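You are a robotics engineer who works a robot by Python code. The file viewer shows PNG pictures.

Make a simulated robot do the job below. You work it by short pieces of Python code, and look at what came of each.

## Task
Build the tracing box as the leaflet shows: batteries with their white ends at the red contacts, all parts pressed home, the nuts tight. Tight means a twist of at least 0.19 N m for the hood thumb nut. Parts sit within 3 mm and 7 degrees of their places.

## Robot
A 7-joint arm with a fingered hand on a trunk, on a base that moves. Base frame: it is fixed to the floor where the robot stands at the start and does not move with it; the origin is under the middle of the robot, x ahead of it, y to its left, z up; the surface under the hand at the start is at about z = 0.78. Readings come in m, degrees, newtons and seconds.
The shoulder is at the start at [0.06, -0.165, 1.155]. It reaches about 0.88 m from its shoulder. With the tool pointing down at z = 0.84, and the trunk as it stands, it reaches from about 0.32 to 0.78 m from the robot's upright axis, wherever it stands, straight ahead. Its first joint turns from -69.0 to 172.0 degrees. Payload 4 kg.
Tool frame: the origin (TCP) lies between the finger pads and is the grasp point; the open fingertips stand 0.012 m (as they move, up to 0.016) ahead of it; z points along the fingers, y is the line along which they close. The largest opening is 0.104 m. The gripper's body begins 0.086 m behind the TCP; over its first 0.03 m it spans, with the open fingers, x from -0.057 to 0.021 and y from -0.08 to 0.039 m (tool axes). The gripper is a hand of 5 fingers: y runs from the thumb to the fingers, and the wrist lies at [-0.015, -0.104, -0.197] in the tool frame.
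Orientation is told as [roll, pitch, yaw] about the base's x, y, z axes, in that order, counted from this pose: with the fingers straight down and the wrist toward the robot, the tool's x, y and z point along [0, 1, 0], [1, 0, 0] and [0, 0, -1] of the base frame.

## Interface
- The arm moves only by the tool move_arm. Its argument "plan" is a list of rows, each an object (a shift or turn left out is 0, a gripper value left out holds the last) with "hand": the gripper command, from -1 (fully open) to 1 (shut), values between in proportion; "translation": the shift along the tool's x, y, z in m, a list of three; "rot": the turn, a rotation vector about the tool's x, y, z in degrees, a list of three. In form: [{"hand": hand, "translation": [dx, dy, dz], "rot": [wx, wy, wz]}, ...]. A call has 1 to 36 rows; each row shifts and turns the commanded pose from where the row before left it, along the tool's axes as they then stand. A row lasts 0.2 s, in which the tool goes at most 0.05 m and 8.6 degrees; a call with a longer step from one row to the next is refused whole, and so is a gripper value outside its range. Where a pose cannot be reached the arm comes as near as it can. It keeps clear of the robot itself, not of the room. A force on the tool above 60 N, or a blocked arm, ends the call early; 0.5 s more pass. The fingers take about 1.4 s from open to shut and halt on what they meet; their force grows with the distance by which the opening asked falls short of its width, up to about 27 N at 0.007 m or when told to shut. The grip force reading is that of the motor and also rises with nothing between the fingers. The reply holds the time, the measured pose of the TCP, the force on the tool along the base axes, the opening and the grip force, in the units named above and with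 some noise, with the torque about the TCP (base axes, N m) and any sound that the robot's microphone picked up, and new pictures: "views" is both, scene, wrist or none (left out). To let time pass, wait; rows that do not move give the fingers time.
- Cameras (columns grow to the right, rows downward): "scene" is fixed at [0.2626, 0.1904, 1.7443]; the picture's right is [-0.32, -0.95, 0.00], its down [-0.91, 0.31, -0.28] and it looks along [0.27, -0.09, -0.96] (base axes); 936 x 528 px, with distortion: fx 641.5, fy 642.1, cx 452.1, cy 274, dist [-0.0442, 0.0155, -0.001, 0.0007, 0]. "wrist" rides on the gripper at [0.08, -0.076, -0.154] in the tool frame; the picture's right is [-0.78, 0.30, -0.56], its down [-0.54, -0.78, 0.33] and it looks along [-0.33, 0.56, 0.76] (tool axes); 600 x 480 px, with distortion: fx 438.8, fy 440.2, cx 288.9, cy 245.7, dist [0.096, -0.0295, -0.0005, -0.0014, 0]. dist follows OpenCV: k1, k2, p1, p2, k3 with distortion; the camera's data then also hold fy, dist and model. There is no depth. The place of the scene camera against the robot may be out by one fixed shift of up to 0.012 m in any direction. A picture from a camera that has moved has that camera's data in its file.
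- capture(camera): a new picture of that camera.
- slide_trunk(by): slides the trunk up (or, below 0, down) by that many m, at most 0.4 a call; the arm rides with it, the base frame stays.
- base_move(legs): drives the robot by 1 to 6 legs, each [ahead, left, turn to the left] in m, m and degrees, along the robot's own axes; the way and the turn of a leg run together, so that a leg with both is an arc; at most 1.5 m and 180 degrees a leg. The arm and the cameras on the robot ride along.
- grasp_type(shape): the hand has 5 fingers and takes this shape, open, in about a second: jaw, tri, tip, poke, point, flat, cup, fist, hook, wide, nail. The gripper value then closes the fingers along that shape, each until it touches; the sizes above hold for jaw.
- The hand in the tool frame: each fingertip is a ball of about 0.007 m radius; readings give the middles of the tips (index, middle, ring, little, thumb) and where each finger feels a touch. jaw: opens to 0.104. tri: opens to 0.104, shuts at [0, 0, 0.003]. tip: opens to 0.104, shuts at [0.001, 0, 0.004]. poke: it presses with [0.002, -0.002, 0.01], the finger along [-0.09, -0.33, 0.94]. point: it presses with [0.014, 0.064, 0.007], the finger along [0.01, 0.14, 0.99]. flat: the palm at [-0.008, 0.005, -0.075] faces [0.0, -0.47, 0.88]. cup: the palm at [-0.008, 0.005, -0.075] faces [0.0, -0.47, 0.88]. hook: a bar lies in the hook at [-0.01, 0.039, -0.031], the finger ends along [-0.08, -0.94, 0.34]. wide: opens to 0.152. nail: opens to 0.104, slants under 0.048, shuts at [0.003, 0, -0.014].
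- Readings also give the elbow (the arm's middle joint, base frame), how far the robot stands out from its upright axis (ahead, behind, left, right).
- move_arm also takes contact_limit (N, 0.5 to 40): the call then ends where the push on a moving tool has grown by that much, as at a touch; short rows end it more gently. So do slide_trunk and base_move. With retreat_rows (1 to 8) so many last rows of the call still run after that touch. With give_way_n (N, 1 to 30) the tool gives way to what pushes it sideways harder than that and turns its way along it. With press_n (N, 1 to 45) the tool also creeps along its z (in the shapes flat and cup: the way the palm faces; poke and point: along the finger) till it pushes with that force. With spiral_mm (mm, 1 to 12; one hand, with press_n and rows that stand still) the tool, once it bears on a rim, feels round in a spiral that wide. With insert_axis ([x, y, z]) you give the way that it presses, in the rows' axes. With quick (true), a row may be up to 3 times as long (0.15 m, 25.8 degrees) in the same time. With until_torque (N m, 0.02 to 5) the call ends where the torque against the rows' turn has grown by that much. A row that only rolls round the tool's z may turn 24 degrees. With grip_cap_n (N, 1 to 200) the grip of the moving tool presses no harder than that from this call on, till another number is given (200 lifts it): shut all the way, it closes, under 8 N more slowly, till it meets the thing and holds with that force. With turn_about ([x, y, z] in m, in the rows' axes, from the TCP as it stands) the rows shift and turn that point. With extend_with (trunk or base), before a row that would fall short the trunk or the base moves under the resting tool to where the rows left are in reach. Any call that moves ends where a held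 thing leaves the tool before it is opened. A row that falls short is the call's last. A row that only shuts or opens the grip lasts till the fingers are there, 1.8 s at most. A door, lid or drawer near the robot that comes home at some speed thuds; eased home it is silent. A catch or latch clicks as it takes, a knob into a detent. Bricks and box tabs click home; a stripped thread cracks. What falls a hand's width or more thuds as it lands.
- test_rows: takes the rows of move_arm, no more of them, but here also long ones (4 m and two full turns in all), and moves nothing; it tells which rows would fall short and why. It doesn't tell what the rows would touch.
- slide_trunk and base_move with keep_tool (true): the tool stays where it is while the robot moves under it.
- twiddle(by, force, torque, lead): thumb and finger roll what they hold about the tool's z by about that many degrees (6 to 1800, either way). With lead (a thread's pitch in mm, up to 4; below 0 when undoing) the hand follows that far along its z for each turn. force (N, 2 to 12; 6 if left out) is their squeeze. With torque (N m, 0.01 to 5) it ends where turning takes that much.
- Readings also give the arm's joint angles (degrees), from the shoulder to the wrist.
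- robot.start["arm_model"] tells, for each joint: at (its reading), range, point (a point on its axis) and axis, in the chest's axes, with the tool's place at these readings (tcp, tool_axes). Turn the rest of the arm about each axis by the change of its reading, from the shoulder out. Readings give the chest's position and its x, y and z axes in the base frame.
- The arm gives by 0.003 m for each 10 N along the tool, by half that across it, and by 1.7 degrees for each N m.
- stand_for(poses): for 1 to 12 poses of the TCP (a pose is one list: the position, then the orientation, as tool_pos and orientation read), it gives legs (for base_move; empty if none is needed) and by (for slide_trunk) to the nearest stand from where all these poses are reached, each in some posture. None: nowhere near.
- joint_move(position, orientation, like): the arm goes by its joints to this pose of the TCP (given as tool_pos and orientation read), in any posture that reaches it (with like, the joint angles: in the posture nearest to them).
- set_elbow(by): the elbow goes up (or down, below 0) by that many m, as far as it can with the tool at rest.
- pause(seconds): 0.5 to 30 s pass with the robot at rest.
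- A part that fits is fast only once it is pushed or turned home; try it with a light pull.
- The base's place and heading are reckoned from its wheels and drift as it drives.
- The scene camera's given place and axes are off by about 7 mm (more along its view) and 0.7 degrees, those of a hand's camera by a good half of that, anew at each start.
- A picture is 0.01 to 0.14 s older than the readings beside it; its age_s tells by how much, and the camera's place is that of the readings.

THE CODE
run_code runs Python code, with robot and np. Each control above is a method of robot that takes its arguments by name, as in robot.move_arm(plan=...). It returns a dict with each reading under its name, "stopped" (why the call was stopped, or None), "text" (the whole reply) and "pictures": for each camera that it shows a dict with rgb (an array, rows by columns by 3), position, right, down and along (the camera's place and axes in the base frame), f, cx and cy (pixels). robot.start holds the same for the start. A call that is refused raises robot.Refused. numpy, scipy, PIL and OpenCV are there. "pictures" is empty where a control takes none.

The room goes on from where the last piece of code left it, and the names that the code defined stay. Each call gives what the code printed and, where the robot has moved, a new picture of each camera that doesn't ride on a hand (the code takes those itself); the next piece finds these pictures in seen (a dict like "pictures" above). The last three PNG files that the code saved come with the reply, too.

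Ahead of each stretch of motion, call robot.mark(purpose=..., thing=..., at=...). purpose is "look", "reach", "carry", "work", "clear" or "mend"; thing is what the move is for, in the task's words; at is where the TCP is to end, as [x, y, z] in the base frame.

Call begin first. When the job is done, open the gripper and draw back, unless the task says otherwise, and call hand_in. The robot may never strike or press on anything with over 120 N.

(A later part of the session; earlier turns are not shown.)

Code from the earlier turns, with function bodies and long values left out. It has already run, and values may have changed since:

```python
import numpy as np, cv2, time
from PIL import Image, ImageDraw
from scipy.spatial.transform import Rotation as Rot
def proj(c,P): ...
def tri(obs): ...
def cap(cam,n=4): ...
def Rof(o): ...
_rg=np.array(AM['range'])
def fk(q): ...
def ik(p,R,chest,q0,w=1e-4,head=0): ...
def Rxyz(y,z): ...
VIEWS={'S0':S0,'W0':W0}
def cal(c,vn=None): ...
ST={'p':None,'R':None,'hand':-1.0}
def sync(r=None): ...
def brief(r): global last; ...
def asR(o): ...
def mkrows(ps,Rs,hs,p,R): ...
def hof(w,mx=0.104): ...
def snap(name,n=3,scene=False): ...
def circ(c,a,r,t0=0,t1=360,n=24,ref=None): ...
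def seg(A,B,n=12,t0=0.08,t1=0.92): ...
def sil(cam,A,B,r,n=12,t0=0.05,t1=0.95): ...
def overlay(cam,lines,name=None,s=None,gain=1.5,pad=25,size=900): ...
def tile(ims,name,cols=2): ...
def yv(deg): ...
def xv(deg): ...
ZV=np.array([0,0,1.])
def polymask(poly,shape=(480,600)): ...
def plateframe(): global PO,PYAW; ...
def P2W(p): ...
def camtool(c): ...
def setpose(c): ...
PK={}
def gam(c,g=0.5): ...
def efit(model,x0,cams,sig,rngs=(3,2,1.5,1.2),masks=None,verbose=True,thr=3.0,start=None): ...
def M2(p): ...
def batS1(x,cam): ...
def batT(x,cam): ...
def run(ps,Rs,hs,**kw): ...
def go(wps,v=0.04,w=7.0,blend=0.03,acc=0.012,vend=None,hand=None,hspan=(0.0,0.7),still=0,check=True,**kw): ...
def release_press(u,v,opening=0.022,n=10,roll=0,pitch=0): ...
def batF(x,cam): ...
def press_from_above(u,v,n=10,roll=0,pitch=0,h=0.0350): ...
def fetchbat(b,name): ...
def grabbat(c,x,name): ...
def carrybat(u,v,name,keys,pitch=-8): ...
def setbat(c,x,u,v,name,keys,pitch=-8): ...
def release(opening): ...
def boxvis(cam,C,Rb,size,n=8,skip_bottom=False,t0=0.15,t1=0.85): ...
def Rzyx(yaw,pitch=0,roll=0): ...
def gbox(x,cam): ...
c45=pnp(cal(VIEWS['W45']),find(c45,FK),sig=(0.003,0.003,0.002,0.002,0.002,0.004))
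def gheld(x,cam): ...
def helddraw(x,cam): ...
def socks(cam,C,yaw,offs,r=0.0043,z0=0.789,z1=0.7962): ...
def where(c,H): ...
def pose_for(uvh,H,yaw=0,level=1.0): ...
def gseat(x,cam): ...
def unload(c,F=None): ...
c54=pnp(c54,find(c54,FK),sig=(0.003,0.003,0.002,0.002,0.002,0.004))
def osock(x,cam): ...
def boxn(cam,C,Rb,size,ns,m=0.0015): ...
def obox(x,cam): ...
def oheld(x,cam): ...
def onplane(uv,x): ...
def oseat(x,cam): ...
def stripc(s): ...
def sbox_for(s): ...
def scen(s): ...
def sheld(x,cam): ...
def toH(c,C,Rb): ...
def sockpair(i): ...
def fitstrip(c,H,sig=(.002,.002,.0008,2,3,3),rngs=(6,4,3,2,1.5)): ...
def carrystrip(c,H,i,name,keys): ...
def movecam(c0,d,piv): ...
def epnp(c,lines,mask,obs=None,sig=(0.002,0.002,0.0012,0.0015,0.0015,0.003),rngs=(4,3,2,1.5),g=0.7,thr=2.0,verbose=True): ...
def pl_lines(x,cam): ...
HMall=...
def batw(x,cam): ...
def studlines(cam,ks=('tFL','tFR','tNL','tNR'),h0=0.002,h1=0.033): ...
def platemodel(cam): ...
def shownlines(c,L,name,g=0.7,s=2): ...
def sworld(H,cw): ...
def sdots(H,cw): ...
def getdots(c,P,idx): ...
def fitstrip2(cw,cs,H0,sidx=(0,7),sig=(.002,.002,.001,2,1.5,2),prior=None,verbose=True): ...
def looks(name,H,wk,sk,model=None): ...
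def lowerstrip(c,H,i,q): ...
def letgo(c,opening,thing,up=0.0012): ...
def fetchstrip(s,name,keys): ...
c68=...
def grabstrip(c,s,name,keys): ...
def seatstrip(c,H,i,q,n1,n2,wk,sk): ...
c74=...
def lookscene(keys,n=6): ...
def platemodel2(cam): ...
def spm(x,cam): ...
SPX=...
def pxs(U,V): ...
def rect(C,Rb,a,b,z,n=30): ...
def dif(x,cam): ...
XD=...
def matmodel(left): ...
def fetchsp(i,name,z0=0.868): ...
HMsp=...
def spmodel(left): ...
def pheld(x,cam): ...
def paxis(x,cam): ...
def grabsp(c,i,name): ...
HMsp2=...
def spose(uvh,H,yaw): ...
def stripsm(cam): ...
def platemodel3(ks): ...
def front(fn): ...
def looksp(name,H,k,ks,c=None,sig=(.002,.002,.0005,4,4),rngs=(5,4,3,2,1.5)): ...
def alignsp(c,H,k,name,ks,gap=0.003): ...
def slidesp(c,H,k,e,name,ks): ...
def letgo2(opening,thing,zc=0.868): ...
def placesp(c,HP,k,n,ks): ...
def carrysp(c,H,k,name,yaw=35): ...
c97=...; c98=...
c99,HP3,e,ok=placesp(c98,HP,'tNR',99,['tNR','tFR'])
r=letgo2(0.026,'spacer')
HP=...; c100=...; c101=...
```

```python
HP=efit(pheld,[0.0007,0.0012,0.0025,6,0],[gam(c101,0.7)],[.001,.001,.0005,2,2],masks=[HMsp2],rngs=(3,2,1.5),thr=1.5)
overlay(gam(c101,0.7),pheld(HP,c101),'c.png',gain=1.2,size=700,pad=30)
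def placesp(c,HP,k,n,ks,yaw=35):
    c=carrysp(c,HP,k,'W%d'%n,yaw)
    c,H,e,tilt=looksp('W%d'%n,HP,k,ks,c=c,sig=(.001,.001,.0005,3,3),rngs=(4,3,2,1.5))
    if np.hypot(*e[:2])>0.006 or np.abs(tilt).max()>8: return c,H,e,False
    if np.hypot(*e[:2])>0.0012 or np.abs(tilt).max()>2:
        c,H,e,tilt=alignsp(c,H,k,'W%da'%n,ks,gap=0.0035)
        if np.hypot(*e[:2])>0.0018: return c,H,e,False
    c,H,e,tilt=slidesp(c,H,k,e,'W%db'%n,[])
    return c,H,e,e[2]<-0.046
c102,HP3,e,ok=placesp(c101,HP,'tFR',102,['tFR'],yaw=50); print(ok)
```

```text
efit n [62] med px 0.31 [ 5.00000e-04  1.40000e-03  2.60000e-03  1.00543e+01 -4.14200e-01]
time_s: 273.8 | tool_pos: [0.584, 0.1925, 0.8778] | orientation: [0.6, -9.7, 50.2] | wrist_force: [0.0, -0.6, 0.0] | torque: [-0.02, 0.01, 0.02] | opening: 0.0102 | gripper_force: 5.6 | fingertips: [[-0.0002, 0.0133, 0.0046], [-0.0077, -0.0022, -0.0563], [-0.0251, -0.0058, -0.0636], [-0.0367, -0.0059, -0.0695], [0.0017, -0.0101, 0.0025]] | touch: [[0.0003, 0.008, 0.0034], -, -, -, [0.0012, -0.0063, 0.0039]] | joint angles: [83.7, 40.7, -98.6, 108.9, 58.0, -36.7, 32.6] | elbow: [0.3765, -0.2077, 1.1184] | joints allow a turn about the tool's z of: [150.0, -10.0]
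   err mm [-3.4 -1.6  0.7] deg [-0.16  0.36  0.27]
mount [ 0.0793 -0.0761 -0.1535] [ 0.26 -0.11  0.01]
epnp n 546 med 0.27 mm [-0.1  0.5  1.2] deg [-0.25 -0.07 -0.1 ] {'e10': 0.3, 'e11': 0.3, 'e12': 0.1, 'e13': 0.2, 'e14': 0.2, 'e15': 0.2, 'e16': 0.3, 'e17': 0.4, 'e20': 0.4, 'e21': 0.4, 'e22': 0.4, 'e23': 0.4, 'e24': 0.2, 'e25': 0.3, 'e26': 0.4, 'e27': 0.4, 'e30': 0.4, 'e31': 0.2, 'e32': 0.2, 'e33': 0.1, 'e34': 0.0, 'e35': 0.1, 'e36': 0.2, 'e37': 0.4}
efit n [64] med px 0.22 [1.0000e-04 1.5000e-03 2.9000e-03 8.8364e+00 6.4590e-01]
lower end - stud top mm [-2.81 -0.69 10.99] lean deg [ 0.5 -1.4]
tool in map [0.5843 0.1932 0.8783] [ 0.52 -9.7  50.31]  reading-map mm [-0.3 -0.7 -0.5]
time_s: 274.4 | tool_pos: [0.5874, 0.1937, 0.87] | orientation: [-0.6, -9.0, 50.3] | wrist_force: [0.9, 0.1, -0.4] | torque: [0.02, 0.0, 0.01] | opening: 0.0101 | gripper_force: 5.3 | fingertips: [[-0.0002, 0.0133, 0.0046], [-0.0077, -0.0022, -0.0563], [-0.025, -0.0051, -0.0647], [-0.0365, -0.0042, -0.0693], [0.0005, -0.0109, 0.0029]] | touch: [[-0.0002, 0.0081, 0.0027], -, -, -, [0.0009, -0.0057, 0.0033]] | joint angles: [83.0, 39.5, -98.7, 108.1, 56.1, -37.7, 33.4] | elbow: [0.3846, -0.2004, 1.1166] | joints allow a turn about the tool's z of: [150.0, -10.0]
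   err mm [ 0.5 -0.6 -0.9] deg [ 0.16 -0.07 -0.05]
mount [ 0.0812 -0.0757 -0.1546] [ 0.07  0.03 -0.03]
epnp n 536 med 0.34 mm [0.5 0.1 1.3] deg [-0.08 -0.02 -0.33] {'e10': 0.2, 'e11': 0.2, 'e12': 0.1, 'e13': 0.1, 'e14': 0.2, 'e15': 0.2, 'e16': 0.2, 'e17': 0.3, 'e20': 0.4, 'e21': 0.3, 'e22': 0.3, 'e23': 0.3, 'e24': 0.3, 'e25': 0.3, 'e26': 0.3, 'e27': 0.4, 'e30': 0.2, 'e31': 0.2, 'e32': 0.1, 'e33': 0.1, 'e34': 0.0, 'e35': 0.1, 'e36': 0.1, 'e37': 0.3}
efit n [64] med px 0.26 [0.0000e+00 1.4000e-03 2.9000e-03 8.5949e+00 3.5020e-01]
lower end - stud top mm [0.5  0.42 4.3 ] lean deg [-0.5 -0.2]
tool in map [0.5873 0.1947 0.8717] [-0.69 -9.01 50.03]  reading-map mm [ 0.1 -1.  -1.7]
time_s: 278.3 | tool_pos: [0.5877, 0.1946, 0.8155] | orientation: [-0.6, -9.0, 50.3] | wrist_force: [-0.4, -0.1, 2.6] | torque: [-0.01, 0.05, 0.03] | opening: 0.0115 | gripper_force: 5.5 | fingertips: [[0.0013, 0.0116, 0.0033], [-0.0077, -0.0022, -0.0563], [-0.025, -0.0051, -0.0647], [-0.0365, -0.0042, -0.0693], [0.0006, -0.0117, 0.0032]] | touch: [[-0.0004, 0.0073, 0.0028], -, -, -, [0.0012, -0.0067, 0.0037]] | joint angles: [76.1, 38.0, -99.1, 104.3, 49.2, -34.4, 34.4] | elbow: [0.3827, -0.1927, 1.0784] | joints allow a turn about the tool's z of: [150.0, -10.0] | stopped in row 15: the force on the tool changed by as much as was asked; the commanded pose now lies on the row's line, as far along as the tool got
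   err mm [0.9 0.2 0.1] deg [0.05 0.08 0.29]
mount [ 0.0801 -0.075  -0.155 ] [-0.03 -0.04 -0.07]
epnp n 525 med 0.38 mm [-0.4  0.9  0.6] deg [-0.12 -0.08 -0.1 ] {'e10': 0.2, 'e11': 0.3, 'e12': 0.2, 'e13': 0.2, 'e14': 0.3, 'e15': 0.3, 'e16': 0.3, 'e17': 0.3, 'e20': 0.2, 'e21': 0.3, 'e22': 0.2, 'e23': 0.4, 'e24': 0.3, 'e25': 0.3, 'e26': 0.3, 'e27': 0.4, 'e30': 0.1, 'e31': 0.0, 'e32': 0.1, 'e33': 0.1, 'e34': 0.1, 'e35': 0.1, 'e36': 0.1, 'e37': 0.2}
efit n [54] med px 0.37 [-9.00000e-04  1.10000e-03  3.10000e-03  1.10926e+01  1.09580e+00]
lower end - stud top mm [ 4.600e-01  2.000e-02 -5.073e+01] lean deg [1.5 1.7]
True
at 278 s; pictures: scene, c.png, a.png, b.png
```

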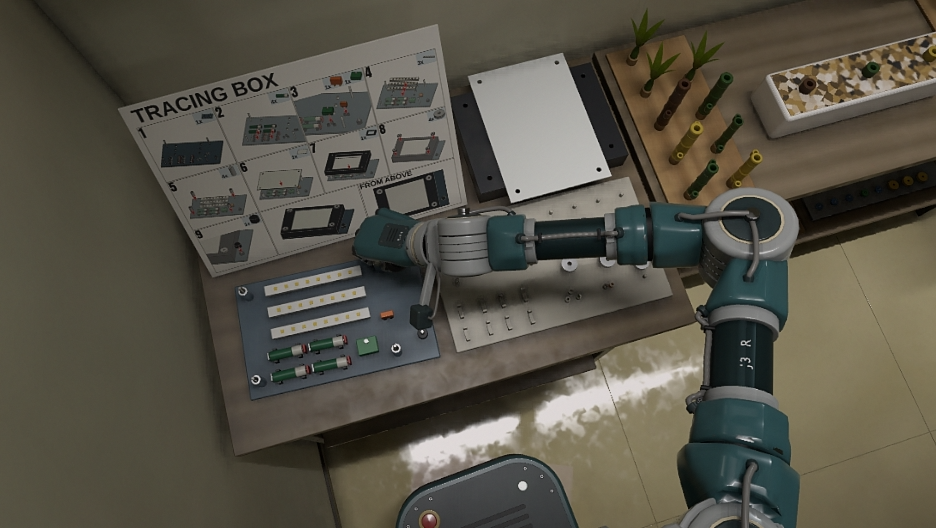

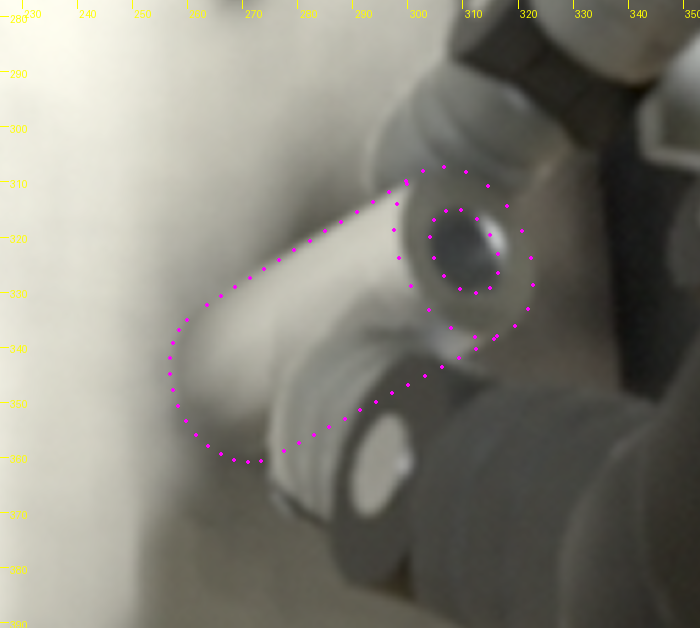

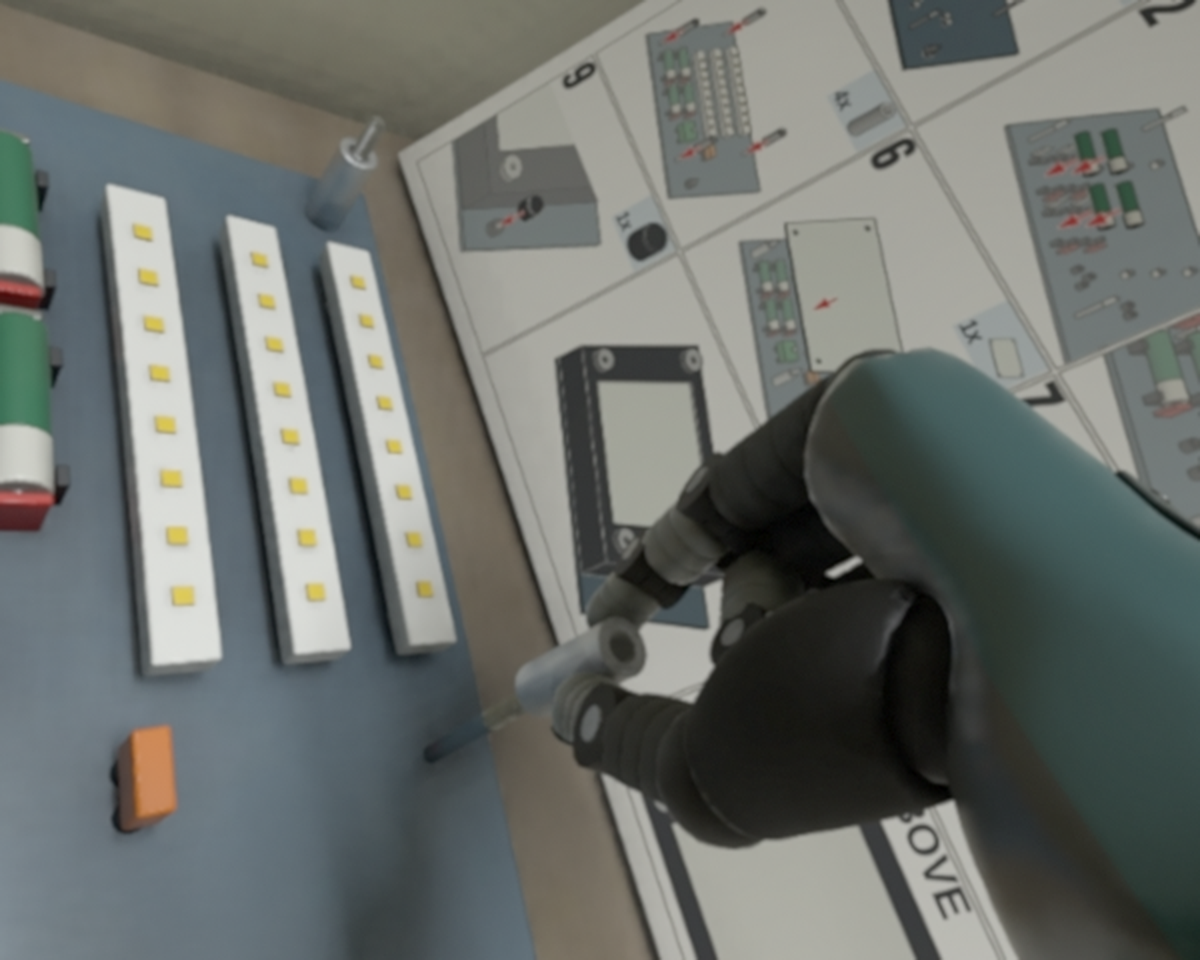

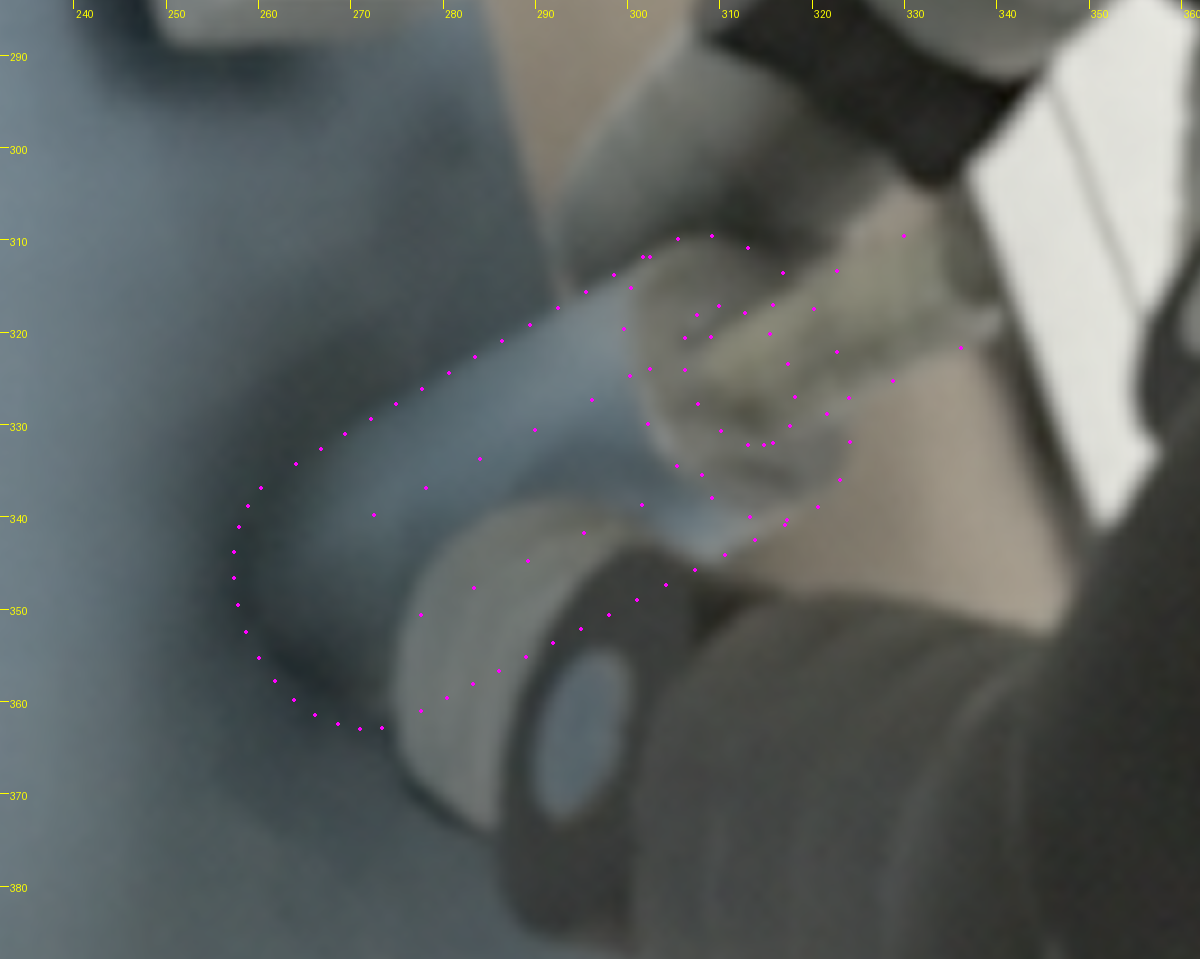

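```python
def Rpu(head,phi,roll=0):
    h=xv(head); f=np.radians(phi); R=Rxyz(-np.sin(f)*h-np.cos(f)*ZV,np.cos(f)*h-np.sin(f)*ZV)
    return R@Rot.from_euler('z',roll,degrees=True).as_matrix()
def longtest(wps):
    sync_p,sync_R=ST['p'],ST['R']
    rows=mkrows([np.array(w[0],float) for w in wps],[asR(w[1]) for w in wps],[None]*len(wps),sync_p,sync_R)
    return robot.test_rows(plan=rows)['text']
sync(); print(_rg.tolist()); print(last['joint angles'],last['chest position'])
hd=XD[3]; Cd=XD[:3].copy(); PIN=0.018; OFF=0.018
Tg=Cd-xv(hd)*(0.119-PIN)-yv(hd)*OFF; Tg[2]=0.821; print(Tg)
hp=PYAW+90; Tp=P2W([OFF,-(0.119-PIN),0.036])
WP=[([0.588,0.195,0.875],ST['R']),([0.56,0.03,0.90],Rof([0,0,110])),(Tg+[-0.05,0,0.05],Rpu(hd,45)),(Tg+[-0.03,0,0.0],Rpu(hd,32)),(Tg,Rpu(hd,32)),(Tg+[0,0,0.05],Rpu(hd,5)),(Tg+[-0.02,0,0.09],Rpu(hd,-12)),([0.47,-0.08,0.92],Rpu(20,-12)),([0.48,0.05,0.92],Rpu(60,-12)),(Tp+[0,0,0.08],Rpu(hp,-12)),(Tp+[0,0,0.04],Rpu(hp,0)),(Tp,Rpu(hp,30)),(Tp+[0,-0.04,0.0],Rpu(hp,30))]
print(longtest(WP))
chest=np.array(last['chest position']); q=np.array(last['joint angles'],float)
for p,R in WP:
    q,e,a=ik(np.array(p),asR(R),chest,q); pts=fk(q)[2]+chest; print(np.round(p,3),q.round(0),round(e*1000,1),round(a,1),'elbow',pts[3].round(2),'wrist',pts[5].round(2))
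```

```text
[[-66.0, 170.0], [-23.0, 147.0], [-147.0, 147.0], [2.0, 144.0], [-164.0, 164.0], [-115.0, 115.0], [-172.0, 172.0]]
[76.1, 38.0, -99.1, 104.3, 49.2, -34.4, 34.4] [0.052, 0.1586, 1.1496]
[ 0.62148532 -0.13256702  0.821     ]
every row is in reach
fingertips at the last pose, as now bent (base frame): [[0.539, 0.162, 0.813], [0.524, 0.117, 0.855], [0.507, 0.114, 0.862], [0.494, 0.111, 0.865], [0.539, 0.173, 0.834]]
[0.588 0.195 0.875] [ 67.  38. -78. 107.  56. -49.  22.] 0.0 0.0 elbow [ 0.37 -0.2   1.04] wrist [0.51 0.08 1.05]
[0.56 0.03 0.9 ] [ 76.  48. -79.  87. 117. -80. -75.] 0.0 0.0 elbow [ 0.35 -0.25  1.1 ] wrist [ 0.61 -0.06  1.1 ]
[ 0.571 -0.133  0.871] [  78.   67.  -87.  109.   77.  -78. -134.] 0.0 0.0 elbow [ 0.26 -0.31  1.12] wrist [ 0.51 -0.11  1.08]
[ 0.591 -0.133  0.821] [  64.   68.  -83.  111.   58.  -64. -127.] 0.0 0.0 elbow [ 0.24 -0.31  1.09] wrist [ 0.48 -0.11  1.01]
[ 0.621 -0.133  0.821] [  67.   64.  -85.  104.   60.  -64. -130.] 0.0 0.0 elbow [ 0.26 -0.3   1.09] wrist [ 0.51 -0.11  1.01]
[ 0.621 -0.133  0.871] [  52.   71.  -76.  118.   22.  -52. -107.] 0.0 0.0 elbow [ 0.21 -0.32  1.07] wrist [ 0.44 -0.11  0.99]
[ 0.601 -0.133  0.911] [ 34.  74. -64. 124.  -7. -51. -90.] 0.0 0.0 elbow [ 0.18 -0.33  1.06] wrist [ 0.39 -0.1   0.97]
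[ 0.47 -0.08  0.92] [ 10.  97. -60. 140. -45. -34. -63.] 0.0 0.0 elbow [ 0.11 -0.35  1.18] wrist [ 0.26 -0.14  0.98]
[0.48 0.05 0.92] [ 17.  81. -48. 128. -61.  14. -60.] 0.0 0.0 elbow [ 0.14 -0.34  1.09] wrist [ 0.36 -0.13  0.98]
[0.539 0.203 0.905] [ 53.  50. -75. 105. -62.  34. -63.] 0.0 0.0 elbow [ 0.3  -0.25  1.01] wrist [ 0.5  -0.01  0.97]
[0.539 0.203 0.865] [ 49.  47. -69. 105. -84.  44. -45.] 0.0 0.0 elbow [ 0.3  -0.24  0.99] wrist [0.5  0.01 0.97]
[0.539 0.203 0.825] [  65.   38.  -82.  105. -104.   66.  -19.] 0.0 0.0 elbow [ 0.37 -0.2   1.03] wrist [0.51 0.09 1.01]
[0.539 0.163 0.825] [  67.   44.  -85.  107. -100.   63.  -23.] 0.0 0.0 elbow [ 0.35 -0.23  1.05] wrist [0.51 0.05 1.01]
at 278 s; pictures: scene
```

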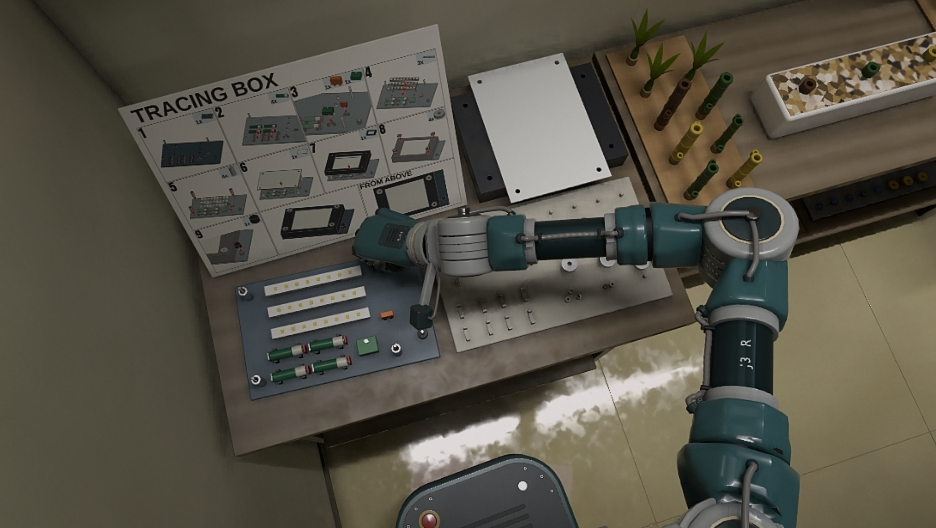

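```python
cS=cal(cap('scene',8))
hh={'NL':[(cS,(489.5,177.5)),(c74,pxs(773,329)),(c98 if False else cal(VIEWS['W98']),pxs(753,231))],'FL':[(cS,(465,105)),(c74,pxs(812,110)),(cal(VIEWS['W98']),pxs(984,348))],'NR':[(cS,(610.7,145.5)),(c54,pxs(878,273)),(c45,pxs(997,333))],'FR':[(cS,(582.6,75.7)),(c54,pxs(909,79)),(c45,pxs(1006,136))]}
HH={}
for k,o in hh.items(): HH[k],e=tri(o); print(k,HH[k].round(4),e)
Ch=np.mean(list(HH.values()),0); ee=(HH['NL']+HH['FL']-HH['NR']-HH['FR'])/2; hy=np.degrees(np.arctan2(-ee[0],ee[1])); print(Ch,np.linalg.norm(ee),hy)
def hoodm(x,cam):
    C=np.array(x[:3]); Rb=Rzyx(x[3]); L=boxn(cam,C-ZV*(x[2]-0.785)/2,Rb,[x[4],x[5],x[2]-0.785],(24,30,6),m=0.003)
    for sa in(1,-1):
        for sb in(1,-1): L.append(circ(C+Rb@[sa*0.068,sb*0.103,0],ZV,0.0035,n=12))
    return L
def difmask(c,grow=0.002):
    P=[np.array(XD[:3])+Rzyx(XD[3])@[sa*(XD[4]/2+grow),sb*(XD[5]/2+grow),-0.001] for sa,sb in((-1,1),(-1,-1),(1,-1),(1,1))]
    Q=np.concatenate([seg(P[i],P[(i+1)%4],10,0,1) for i in range(4)]); m=polymask([tuple(q) for q in proj(c,Q)],c['rgb'].shape[:2])
    return m|HMall if c['f']<600 else m
c98u=epnp(cal(VIEWS['W98']),spmodel([2,3]),HMsp,sig=(0.002,0.002,0.0007,0.001,0.001,0.001),rngs=(5,3,2,1.5),g=0.9)
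cams3=[c45,c54,c68,c74,c97,c100,c98u,cS]
XH=efit(hoodm,np.r_[Ch,hy,0.180,0.248],[gam(c,0.55) for c in cams3],[.002,.002,.002,1,.004,.004],masks=[difmask(c) for c in cams3],rngs=(5,3,2,1.5),thr=2)
ims=[overlay(gam(c,0.55),hoodm(XH,c),None,gain=1.1,size=800,pad=10) for c in(c54,c74,c98u,cS)]
tile(ims,'a.png')
def pegm(x,cam):
    L=[]
    for i in(0,1):
        A=np.r_[SPX[i][:2],0.789];B=np.r_[SPX[i][:2],x[0]]; L+=sil(cam,A,B,x[1],6)+[circ(B,ZV,x[1],n=12)]
    return L
xp=efit(pegm,[0.797,0.0024],[gam(c98u,0.9),gam(c100,0.9)],[.002,.0004],rngs=(3,2,1.5),thr=1.5)
overlay(gam(c98u,0.9),pegm(xp,c98u),'b.png',gain=1.1,size=600,pad=10)
```

```text
NL [ 0.6627 -0.0141  0.8203] [array([-0.4, -0.6]), array([1.2, 0.1]), array([-2.1, -0.1])]
FL [ 0.7985 -0.0223  0.8205] [array([-0.1, -0.6]), array([0.8, 0. ]), array([-1.7, -0.3])]
NR [ 0.6492 -0.2191  0.82  ] [array([0.2, 0. ]), array([ 0. , -0.3]), array([-0.3, -0.1])]
FR [ 0.7846 -0.227   0.8203] [array([-0.,  0.]), array([ 0.3, -0.2]), array([-0.2,  0.2])]
[ 0.72371704 -0.12062622  0.82027747] 0.20529668958682068 -3.823211966919538
epnp n 99 med 0.39 mm [-2.2  1.1 -1. ] deg [ 0.01  0.   -0.01] {}
efit n [69, 63, 39, 67, 56, 61, 75, 140] med px 0.26 [ 0.7233 -0.1206  0.8196 -3.5271  0.1802  0.2489]
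efit n [36, 40] med px 0.31 [0.7972 0.0022]
at 278 s; pictures: a.png, b.png
```

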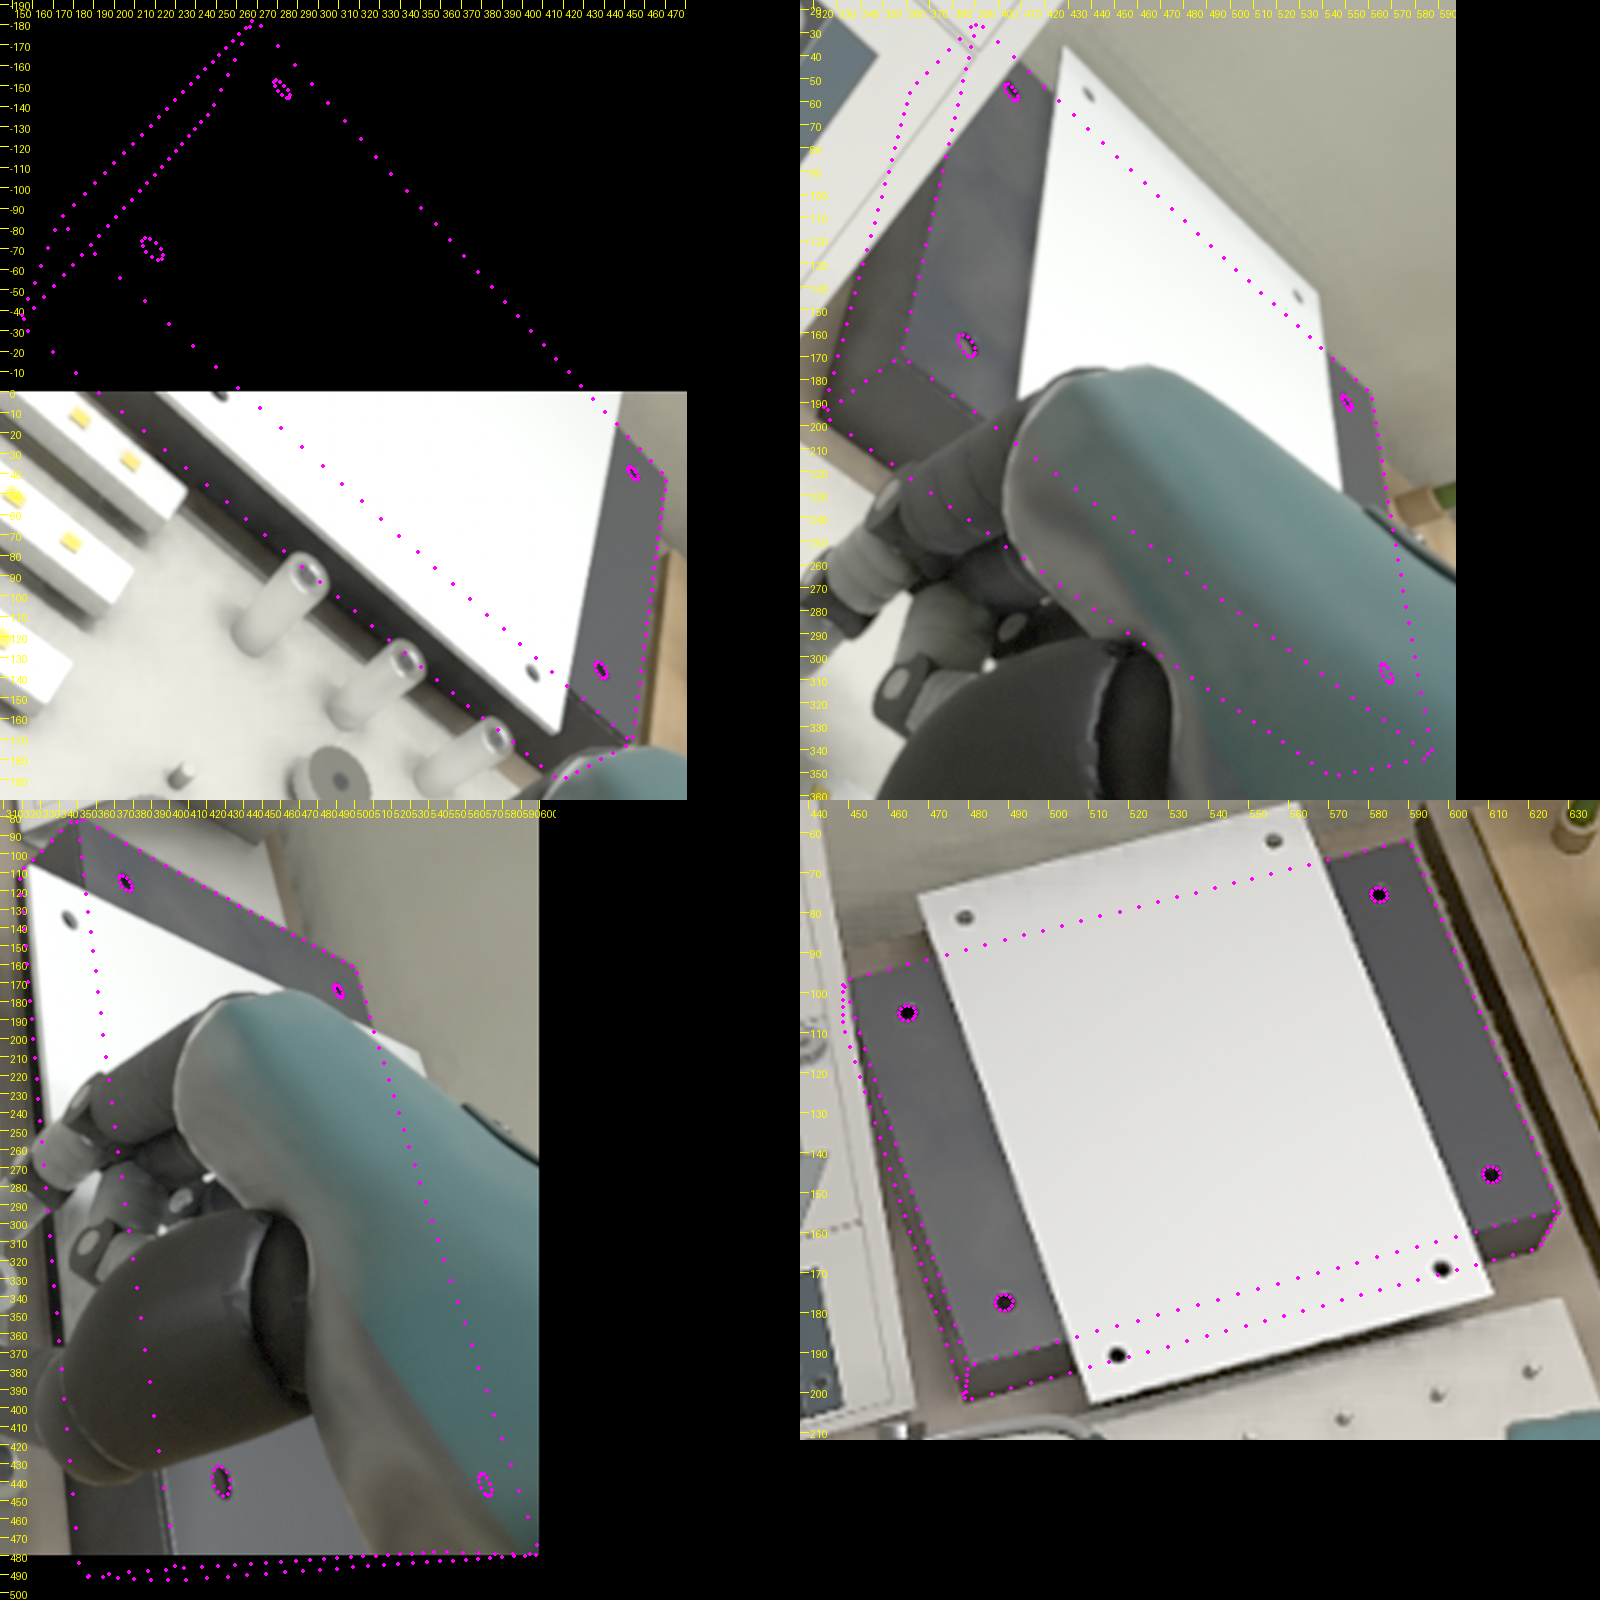

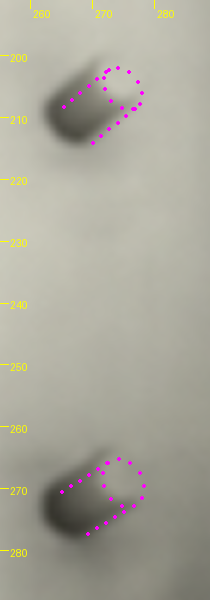

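```python
r=letgo2(0.026,'spacer',0.875)
assert r['opening']>0.02
sync(); p0=ST['p'].copy()
r=go([([p0[0]-0.002,p0[1]-0.001,0.862],None),([0.575,0.165,0.885],Rof([0,-3,62]))],blend=0.015)
hd=-3.45; PIN=0.020; OFF=0.021; ZD=0.82125
Tg=np.r_[XD[:2],0]-xv(hd)*(0.1195-PIN)-yv(hd)*OFF; Tg[2]=ZD+0.0022
robot.mark(purpose='reach',thing='diffuser plate',at=[float(v) for v in Tg])
r=brief(robot.grasp_type(shape='tri')); ST['hand']=-1.0
pre=Tg-xv(hd)*0.040+ZV*0.022
r=go([([0.555,0.03,0.905],Rof([0,0,112])),(pre+[-0.02,0.01,0.04],Rpu(hd,48)),(pre,Rpu(hd,35))],blend=0.04,hand=hof(0.019),hspan=(0.0,0.55),still=2)
c103=cal(snap('W103',4))
def matall(cam): return dif(XD,cam)
shownlines(c103,dif(XD,c103)+hoodm(XH,c103)+pegm(xp,c103),'a.png',0.7)
```

```text
time_s: 280.0 | tool_pos: [0.5875, 0.1963, 0.8175] | orientation: [-0.6, -9.0, 50.3] | wrist_force: [0.6, 0.5, 0.0] | torque: [-0.04, 0.03, 0.0] | opening: 0.0262 | gripper_force: 0.0 | fingertips: [[-0.0006, 0.0196, 0.0044], [-0.0092, -0.0039, -0.0487], [-0.0245, -0.0072, -0.0556], [-0.0359, -0.008, -0.0613], [-0.0005, -0.0205, 0.0034]] | joint angles: [76.1, 38.0, -98.9, 104.5, 49.0, -34.5, 34.6] | elbow: [0.3827, -0.1927, 1.0784] | joints allow a turn about the tool's z of: [150.0, -10.0]
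   err mm [-0.2  1.7  2. ] deg [0. 0. 0.]
time_s: 281.9 | tool_pos: [0.5741, 0.1638, 0.8857] | orientation: [-0.2, -3.1, 61.9] | wrist_force: [0.0, -0.2, -0.9] | torque: [0.02, 0.02, -0.02] | opening: 0.0262 | gripper_force: 0.1 | fingertips: [[-0.0006, 0.0196, 0.0044], [-0.0092, -0.0031, -0.0477], [-0.0245, -0.0072, -0.0556], [-0.0359, -0.008, -0.0613], [-0.0005, -0.0205, 0.0034]] | joint angles: [91.5, 42.1, -102.8, 106.0, 84.9, -38.3, 3.7] | elbow: [0.3766, -0.2152, 1.1425] | joints allow a turn about the tool's z of: [160.0, -170.0]
   err mm [-0.9 -1.2  0.7] deg [-0.01 -0.22 -0.11]
time_s: 282.8 | tool_pos: [0.5741, 0.164, 0.8855] | orientation: [-0.2, -3.1, 61.9] | wrist_force: [-0.4, -0.4, 0.3] | torque: [-0.05, -0.05, 0.0] | opening: 0.0948 | gripper_force: 0.1 | fingertips: [[0.0084, 0.0567, 0.0032], [-0.0093, 0.0515, 0.004], [-0.0245, -0.0072, -0.0556], [-0.0359, -0.008, -0.0613], [0.0001, -0.0575, 0.0014]] | joint angles: [91.4, 42.1, -102.8, 106.0, 84.9, -38.3, 3.7] | elbow: [0.3766, -0.2152, 1.1425]
time_s: 288.3 | tool_pos: [0.5808, -0.1349, 0.8458] | orientation: [-0.1, 55.1, 176.4] | wrist_force: [0.3, -0.7, 0.4] | mean force: [0.82, 0.19, 0.39] | torque: [-0.04, -0.03, 0.03] | opening: 0.0181 | gripper_force: 0.0 | fingertips: [[0.009, 0.0154, 0.0036], [-0.0093, 0.0158, 0.004], [-0.0253, -0.0072, -0.0548], [-0.0359, -0.008, -0.0613], [-0.0001, -0.0183, 0.0032]] | joint angles: [79.9, 69.5, -97.7, 112.6, 64.8, -64.2, -126.4] | elbow: [0.2476, -0.3168, 1.126] | joints allow a turn about the tool's z of: [80.0, -120.0]
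   err mm [-2.1 -1.7  0.3] deg [ 0.05 -0.1  -0.07]
mount [ 0.0804 -0.0769 -0.1526] [ 0.05  0.09 -0.  ]
at 288 s; pictures: scene, a.png
```

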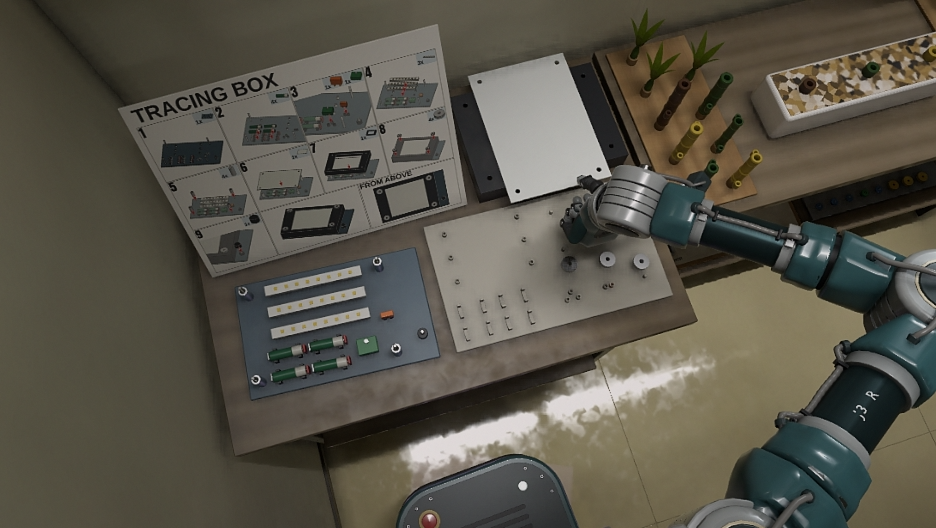

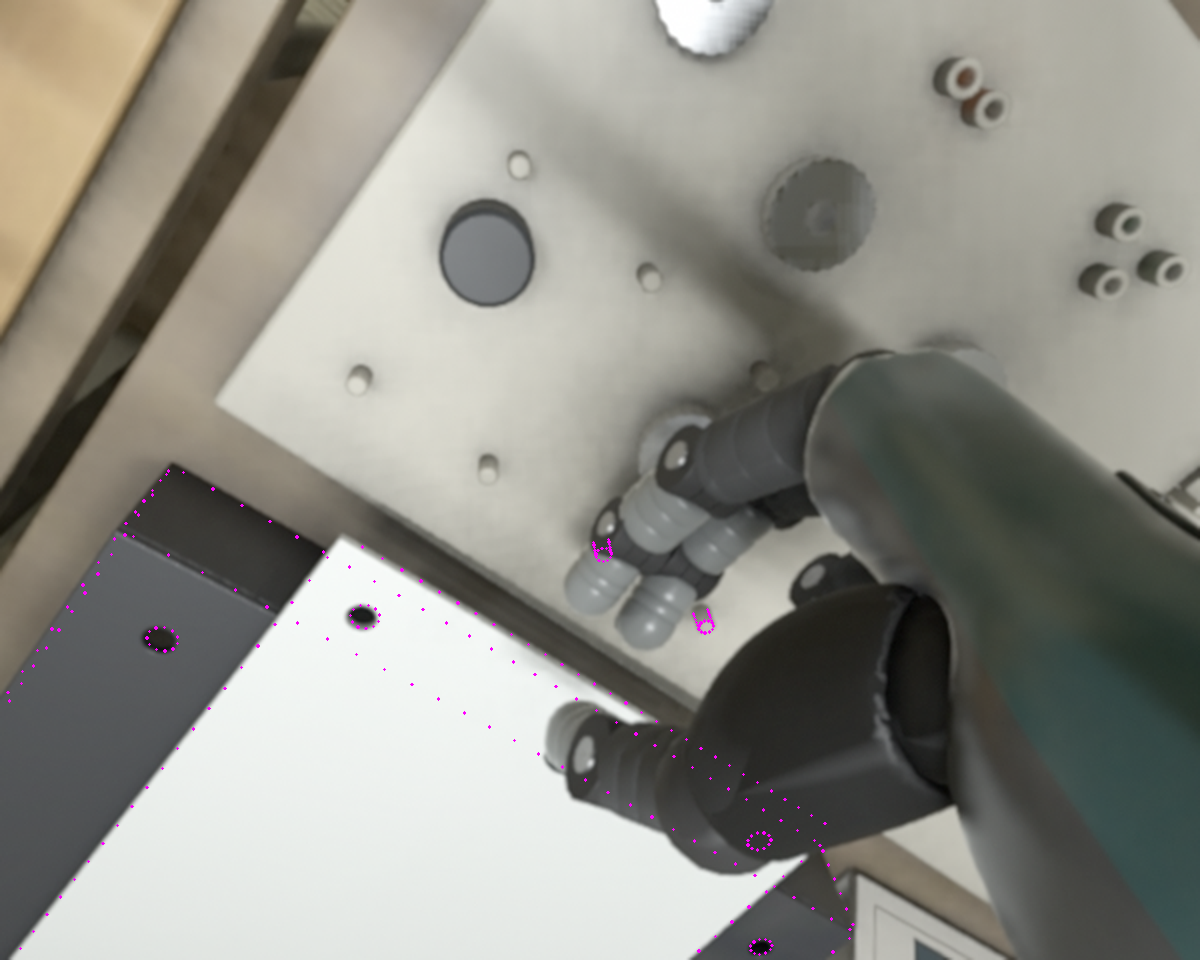

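```python
HMt=polymask([(278,290),(325,225),(420,170),(480,170),(600,230),(600,480),(500,480),(470,410),(370,445),(268,400),(268,350),(300,345),(340,355),(345,325),(310,328)])
def difedge(cam): return dif(XD,cam)[1:2]+dif(XD,cam)[3:]
def stackm(cam):
    L=dif(XD,cam); Hh=hoodm(XH,cam); return front(lambda c:L+Hh[-4:])(cam)
c103=epnp(cal(VIEWS['W103']),stackm,HMt,rngs=(4,3,2,1.5),g=0.8,thr=4); setpose(c103)
OFF=0.018; Tg=np.r_[XD[:2],0]-xv(hd)*(0.1195-PIN)-yv(hd)*OFF; Tg[2]=0.8236; Rg=Rpu(hd,35)
r=go([(Tg-xv(hd)*0.029+ZV*0.0008,Rg),(Tg,Rg)],v=0.008,acc=0.005,blend=0.006,still=1,contact_limit=3)
c104=cal(snap('W104',3)); c104=epnp(c104,stackm,HMt,rngs=(4,3,2,1.5),g=0.8,thr=4); p,R=camtool(c104); print('off',((p-Tg)*1000).round(1))
shownlines(c104,stackm(c104),'a.png',0.7)
```

```text
epnp n 75 med 0.13 mm [-0.3  0.7 -0.5] deg [-0.04 -0.02 -0.08] {}
tool in map [ 0.5821 -0.1344  0.8452] [-1.0000e-01  5.5030e+01  1.7636e+02]  reading-map mm [-1.3 -0.5  0.6]
time_s: 291.0 | tool_pos: [0.6225, -0.1319, 0.8246] | orientation: [-0.2, 55.0, 176.3] | wrist_force: [-0.8, 0.0, 0.3] | torque: [0.01, -0.03, 0.01] | opening: 0.0185 | gripper_force: 0.2 | fingertips: [[0.009, 0.0154, 0.0036], [-0.0087, 0.0172, 0.0037], [-0.0253, -0.0072, -0.0548], [-0.0359, -0.008, -0.0613], [-0.0001, -0.0183, 0.0032]] | joint angles: [78.1, 63.2, -97.3, 103.2, 65.7, -61.8, -129.0] | elbow: [0.2738, -0.2953, 1.1181] | joints allow a turn about the tool's z of: [220.0, -120.0]
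   err mm [-0.5  0.8  1. ] deg [ 0.11 -0.01 -0.09]
mount [ 0.0796 -0.0758 -0.1555] [ 0.03  0.02 -0.  ]
epnp n 73 med 0.13 mm [-0.  -0.4 -1.1] deg [-0.01 -0.02 -0.14] {}
off [-1.6  1.   0.5]
at 291 s; pictures: scene, a.png
```

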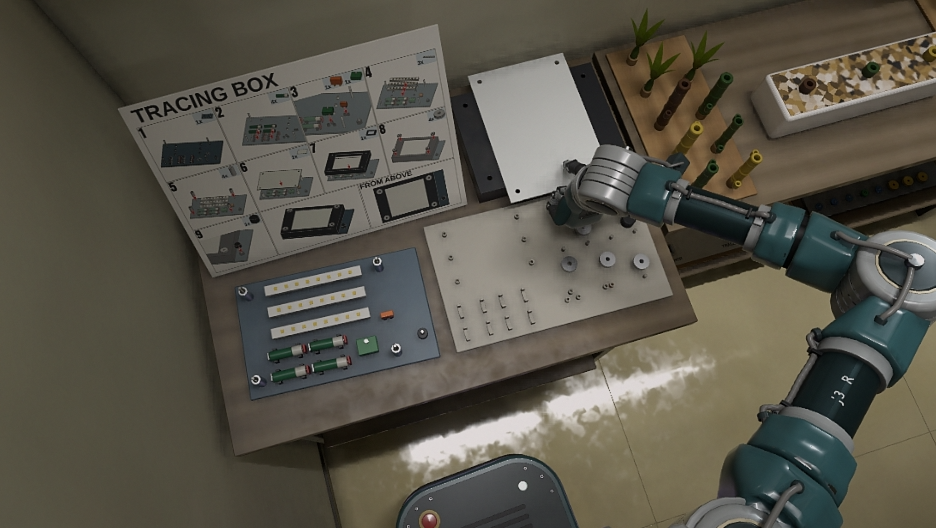

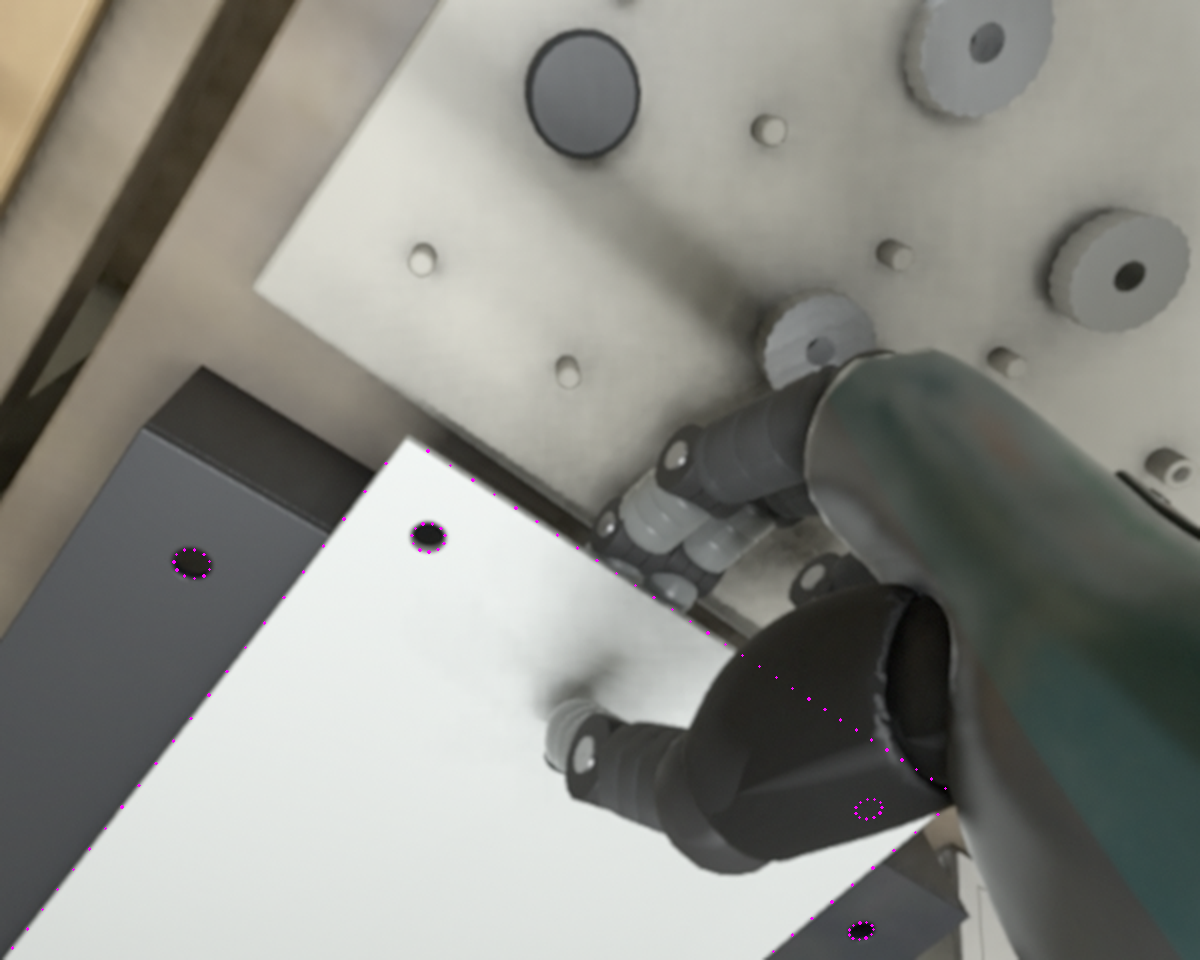

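```python
setpose(c104); R=ST['R']; t=ST['p']+xv(hd)*0.0025-ZV*0.0015
r=run([t,t,t],[R]*3,[None,hof(0.012),1.0],grip_cap_n=12)
c105=cal(snap('W105',3)); Image.fromarray(np.clip(gam(c105,0.8)['rgb'],0,255).astype(np.uint8)).resize((1200,960),Image.LANCZOS).save('a.png')
shownlines(c105,stackm(c105),'a.png',0.8)
```

```text
tool in map [ 0.6213 -0.1317  0.8241] [ -0.18  54.99 176.18]  reading-map mm [ 1.2 -0.2  0.5]
time_s: 292.9 | tool_pos: [0.6241, -0.1335, 0.8237] | orientation: [-0.1, 55.0, 176.5] | wrist_force: [0.2, 0.8, -0.8] | mean force: [-0.12, -0.17, -0.06] | torque: [0.0, -0.11, -0.02] | opening: 0.0052 | gripper_force: 11.9 | fingertips: [[0.0084, 0.0079, 0.0037], [-0.0089, 0.0067, 0.0029], [-0.0251, -0.0074, -0.0575], [-0.036, -0.0085, -0.0623], [0.0002, -0.0095, 0.002]] | touch: [[0.0092, 0.0113, -0.013], [-0.0086, 0.0032, -0.0002], -, -, [0.0001, -0.004, 0.0051]] | joint angles: [77.9, 63.1, -97.3, 102.6, 65.7, -61.4, -129.3] | elbow: [0.2738, -0.2953, 1.1181] | joints allow a turn about the tool's z of: [220.0, -120.0]
   err mm [ 0.3 -1.7  1.1] deg [-0.05 -0.01  0.25]
mount [ 0.0799 -0.0744 -0.1544] [-0.03 -0.13 -0.  ]
at 293 s; pictures: scene, a.png
```

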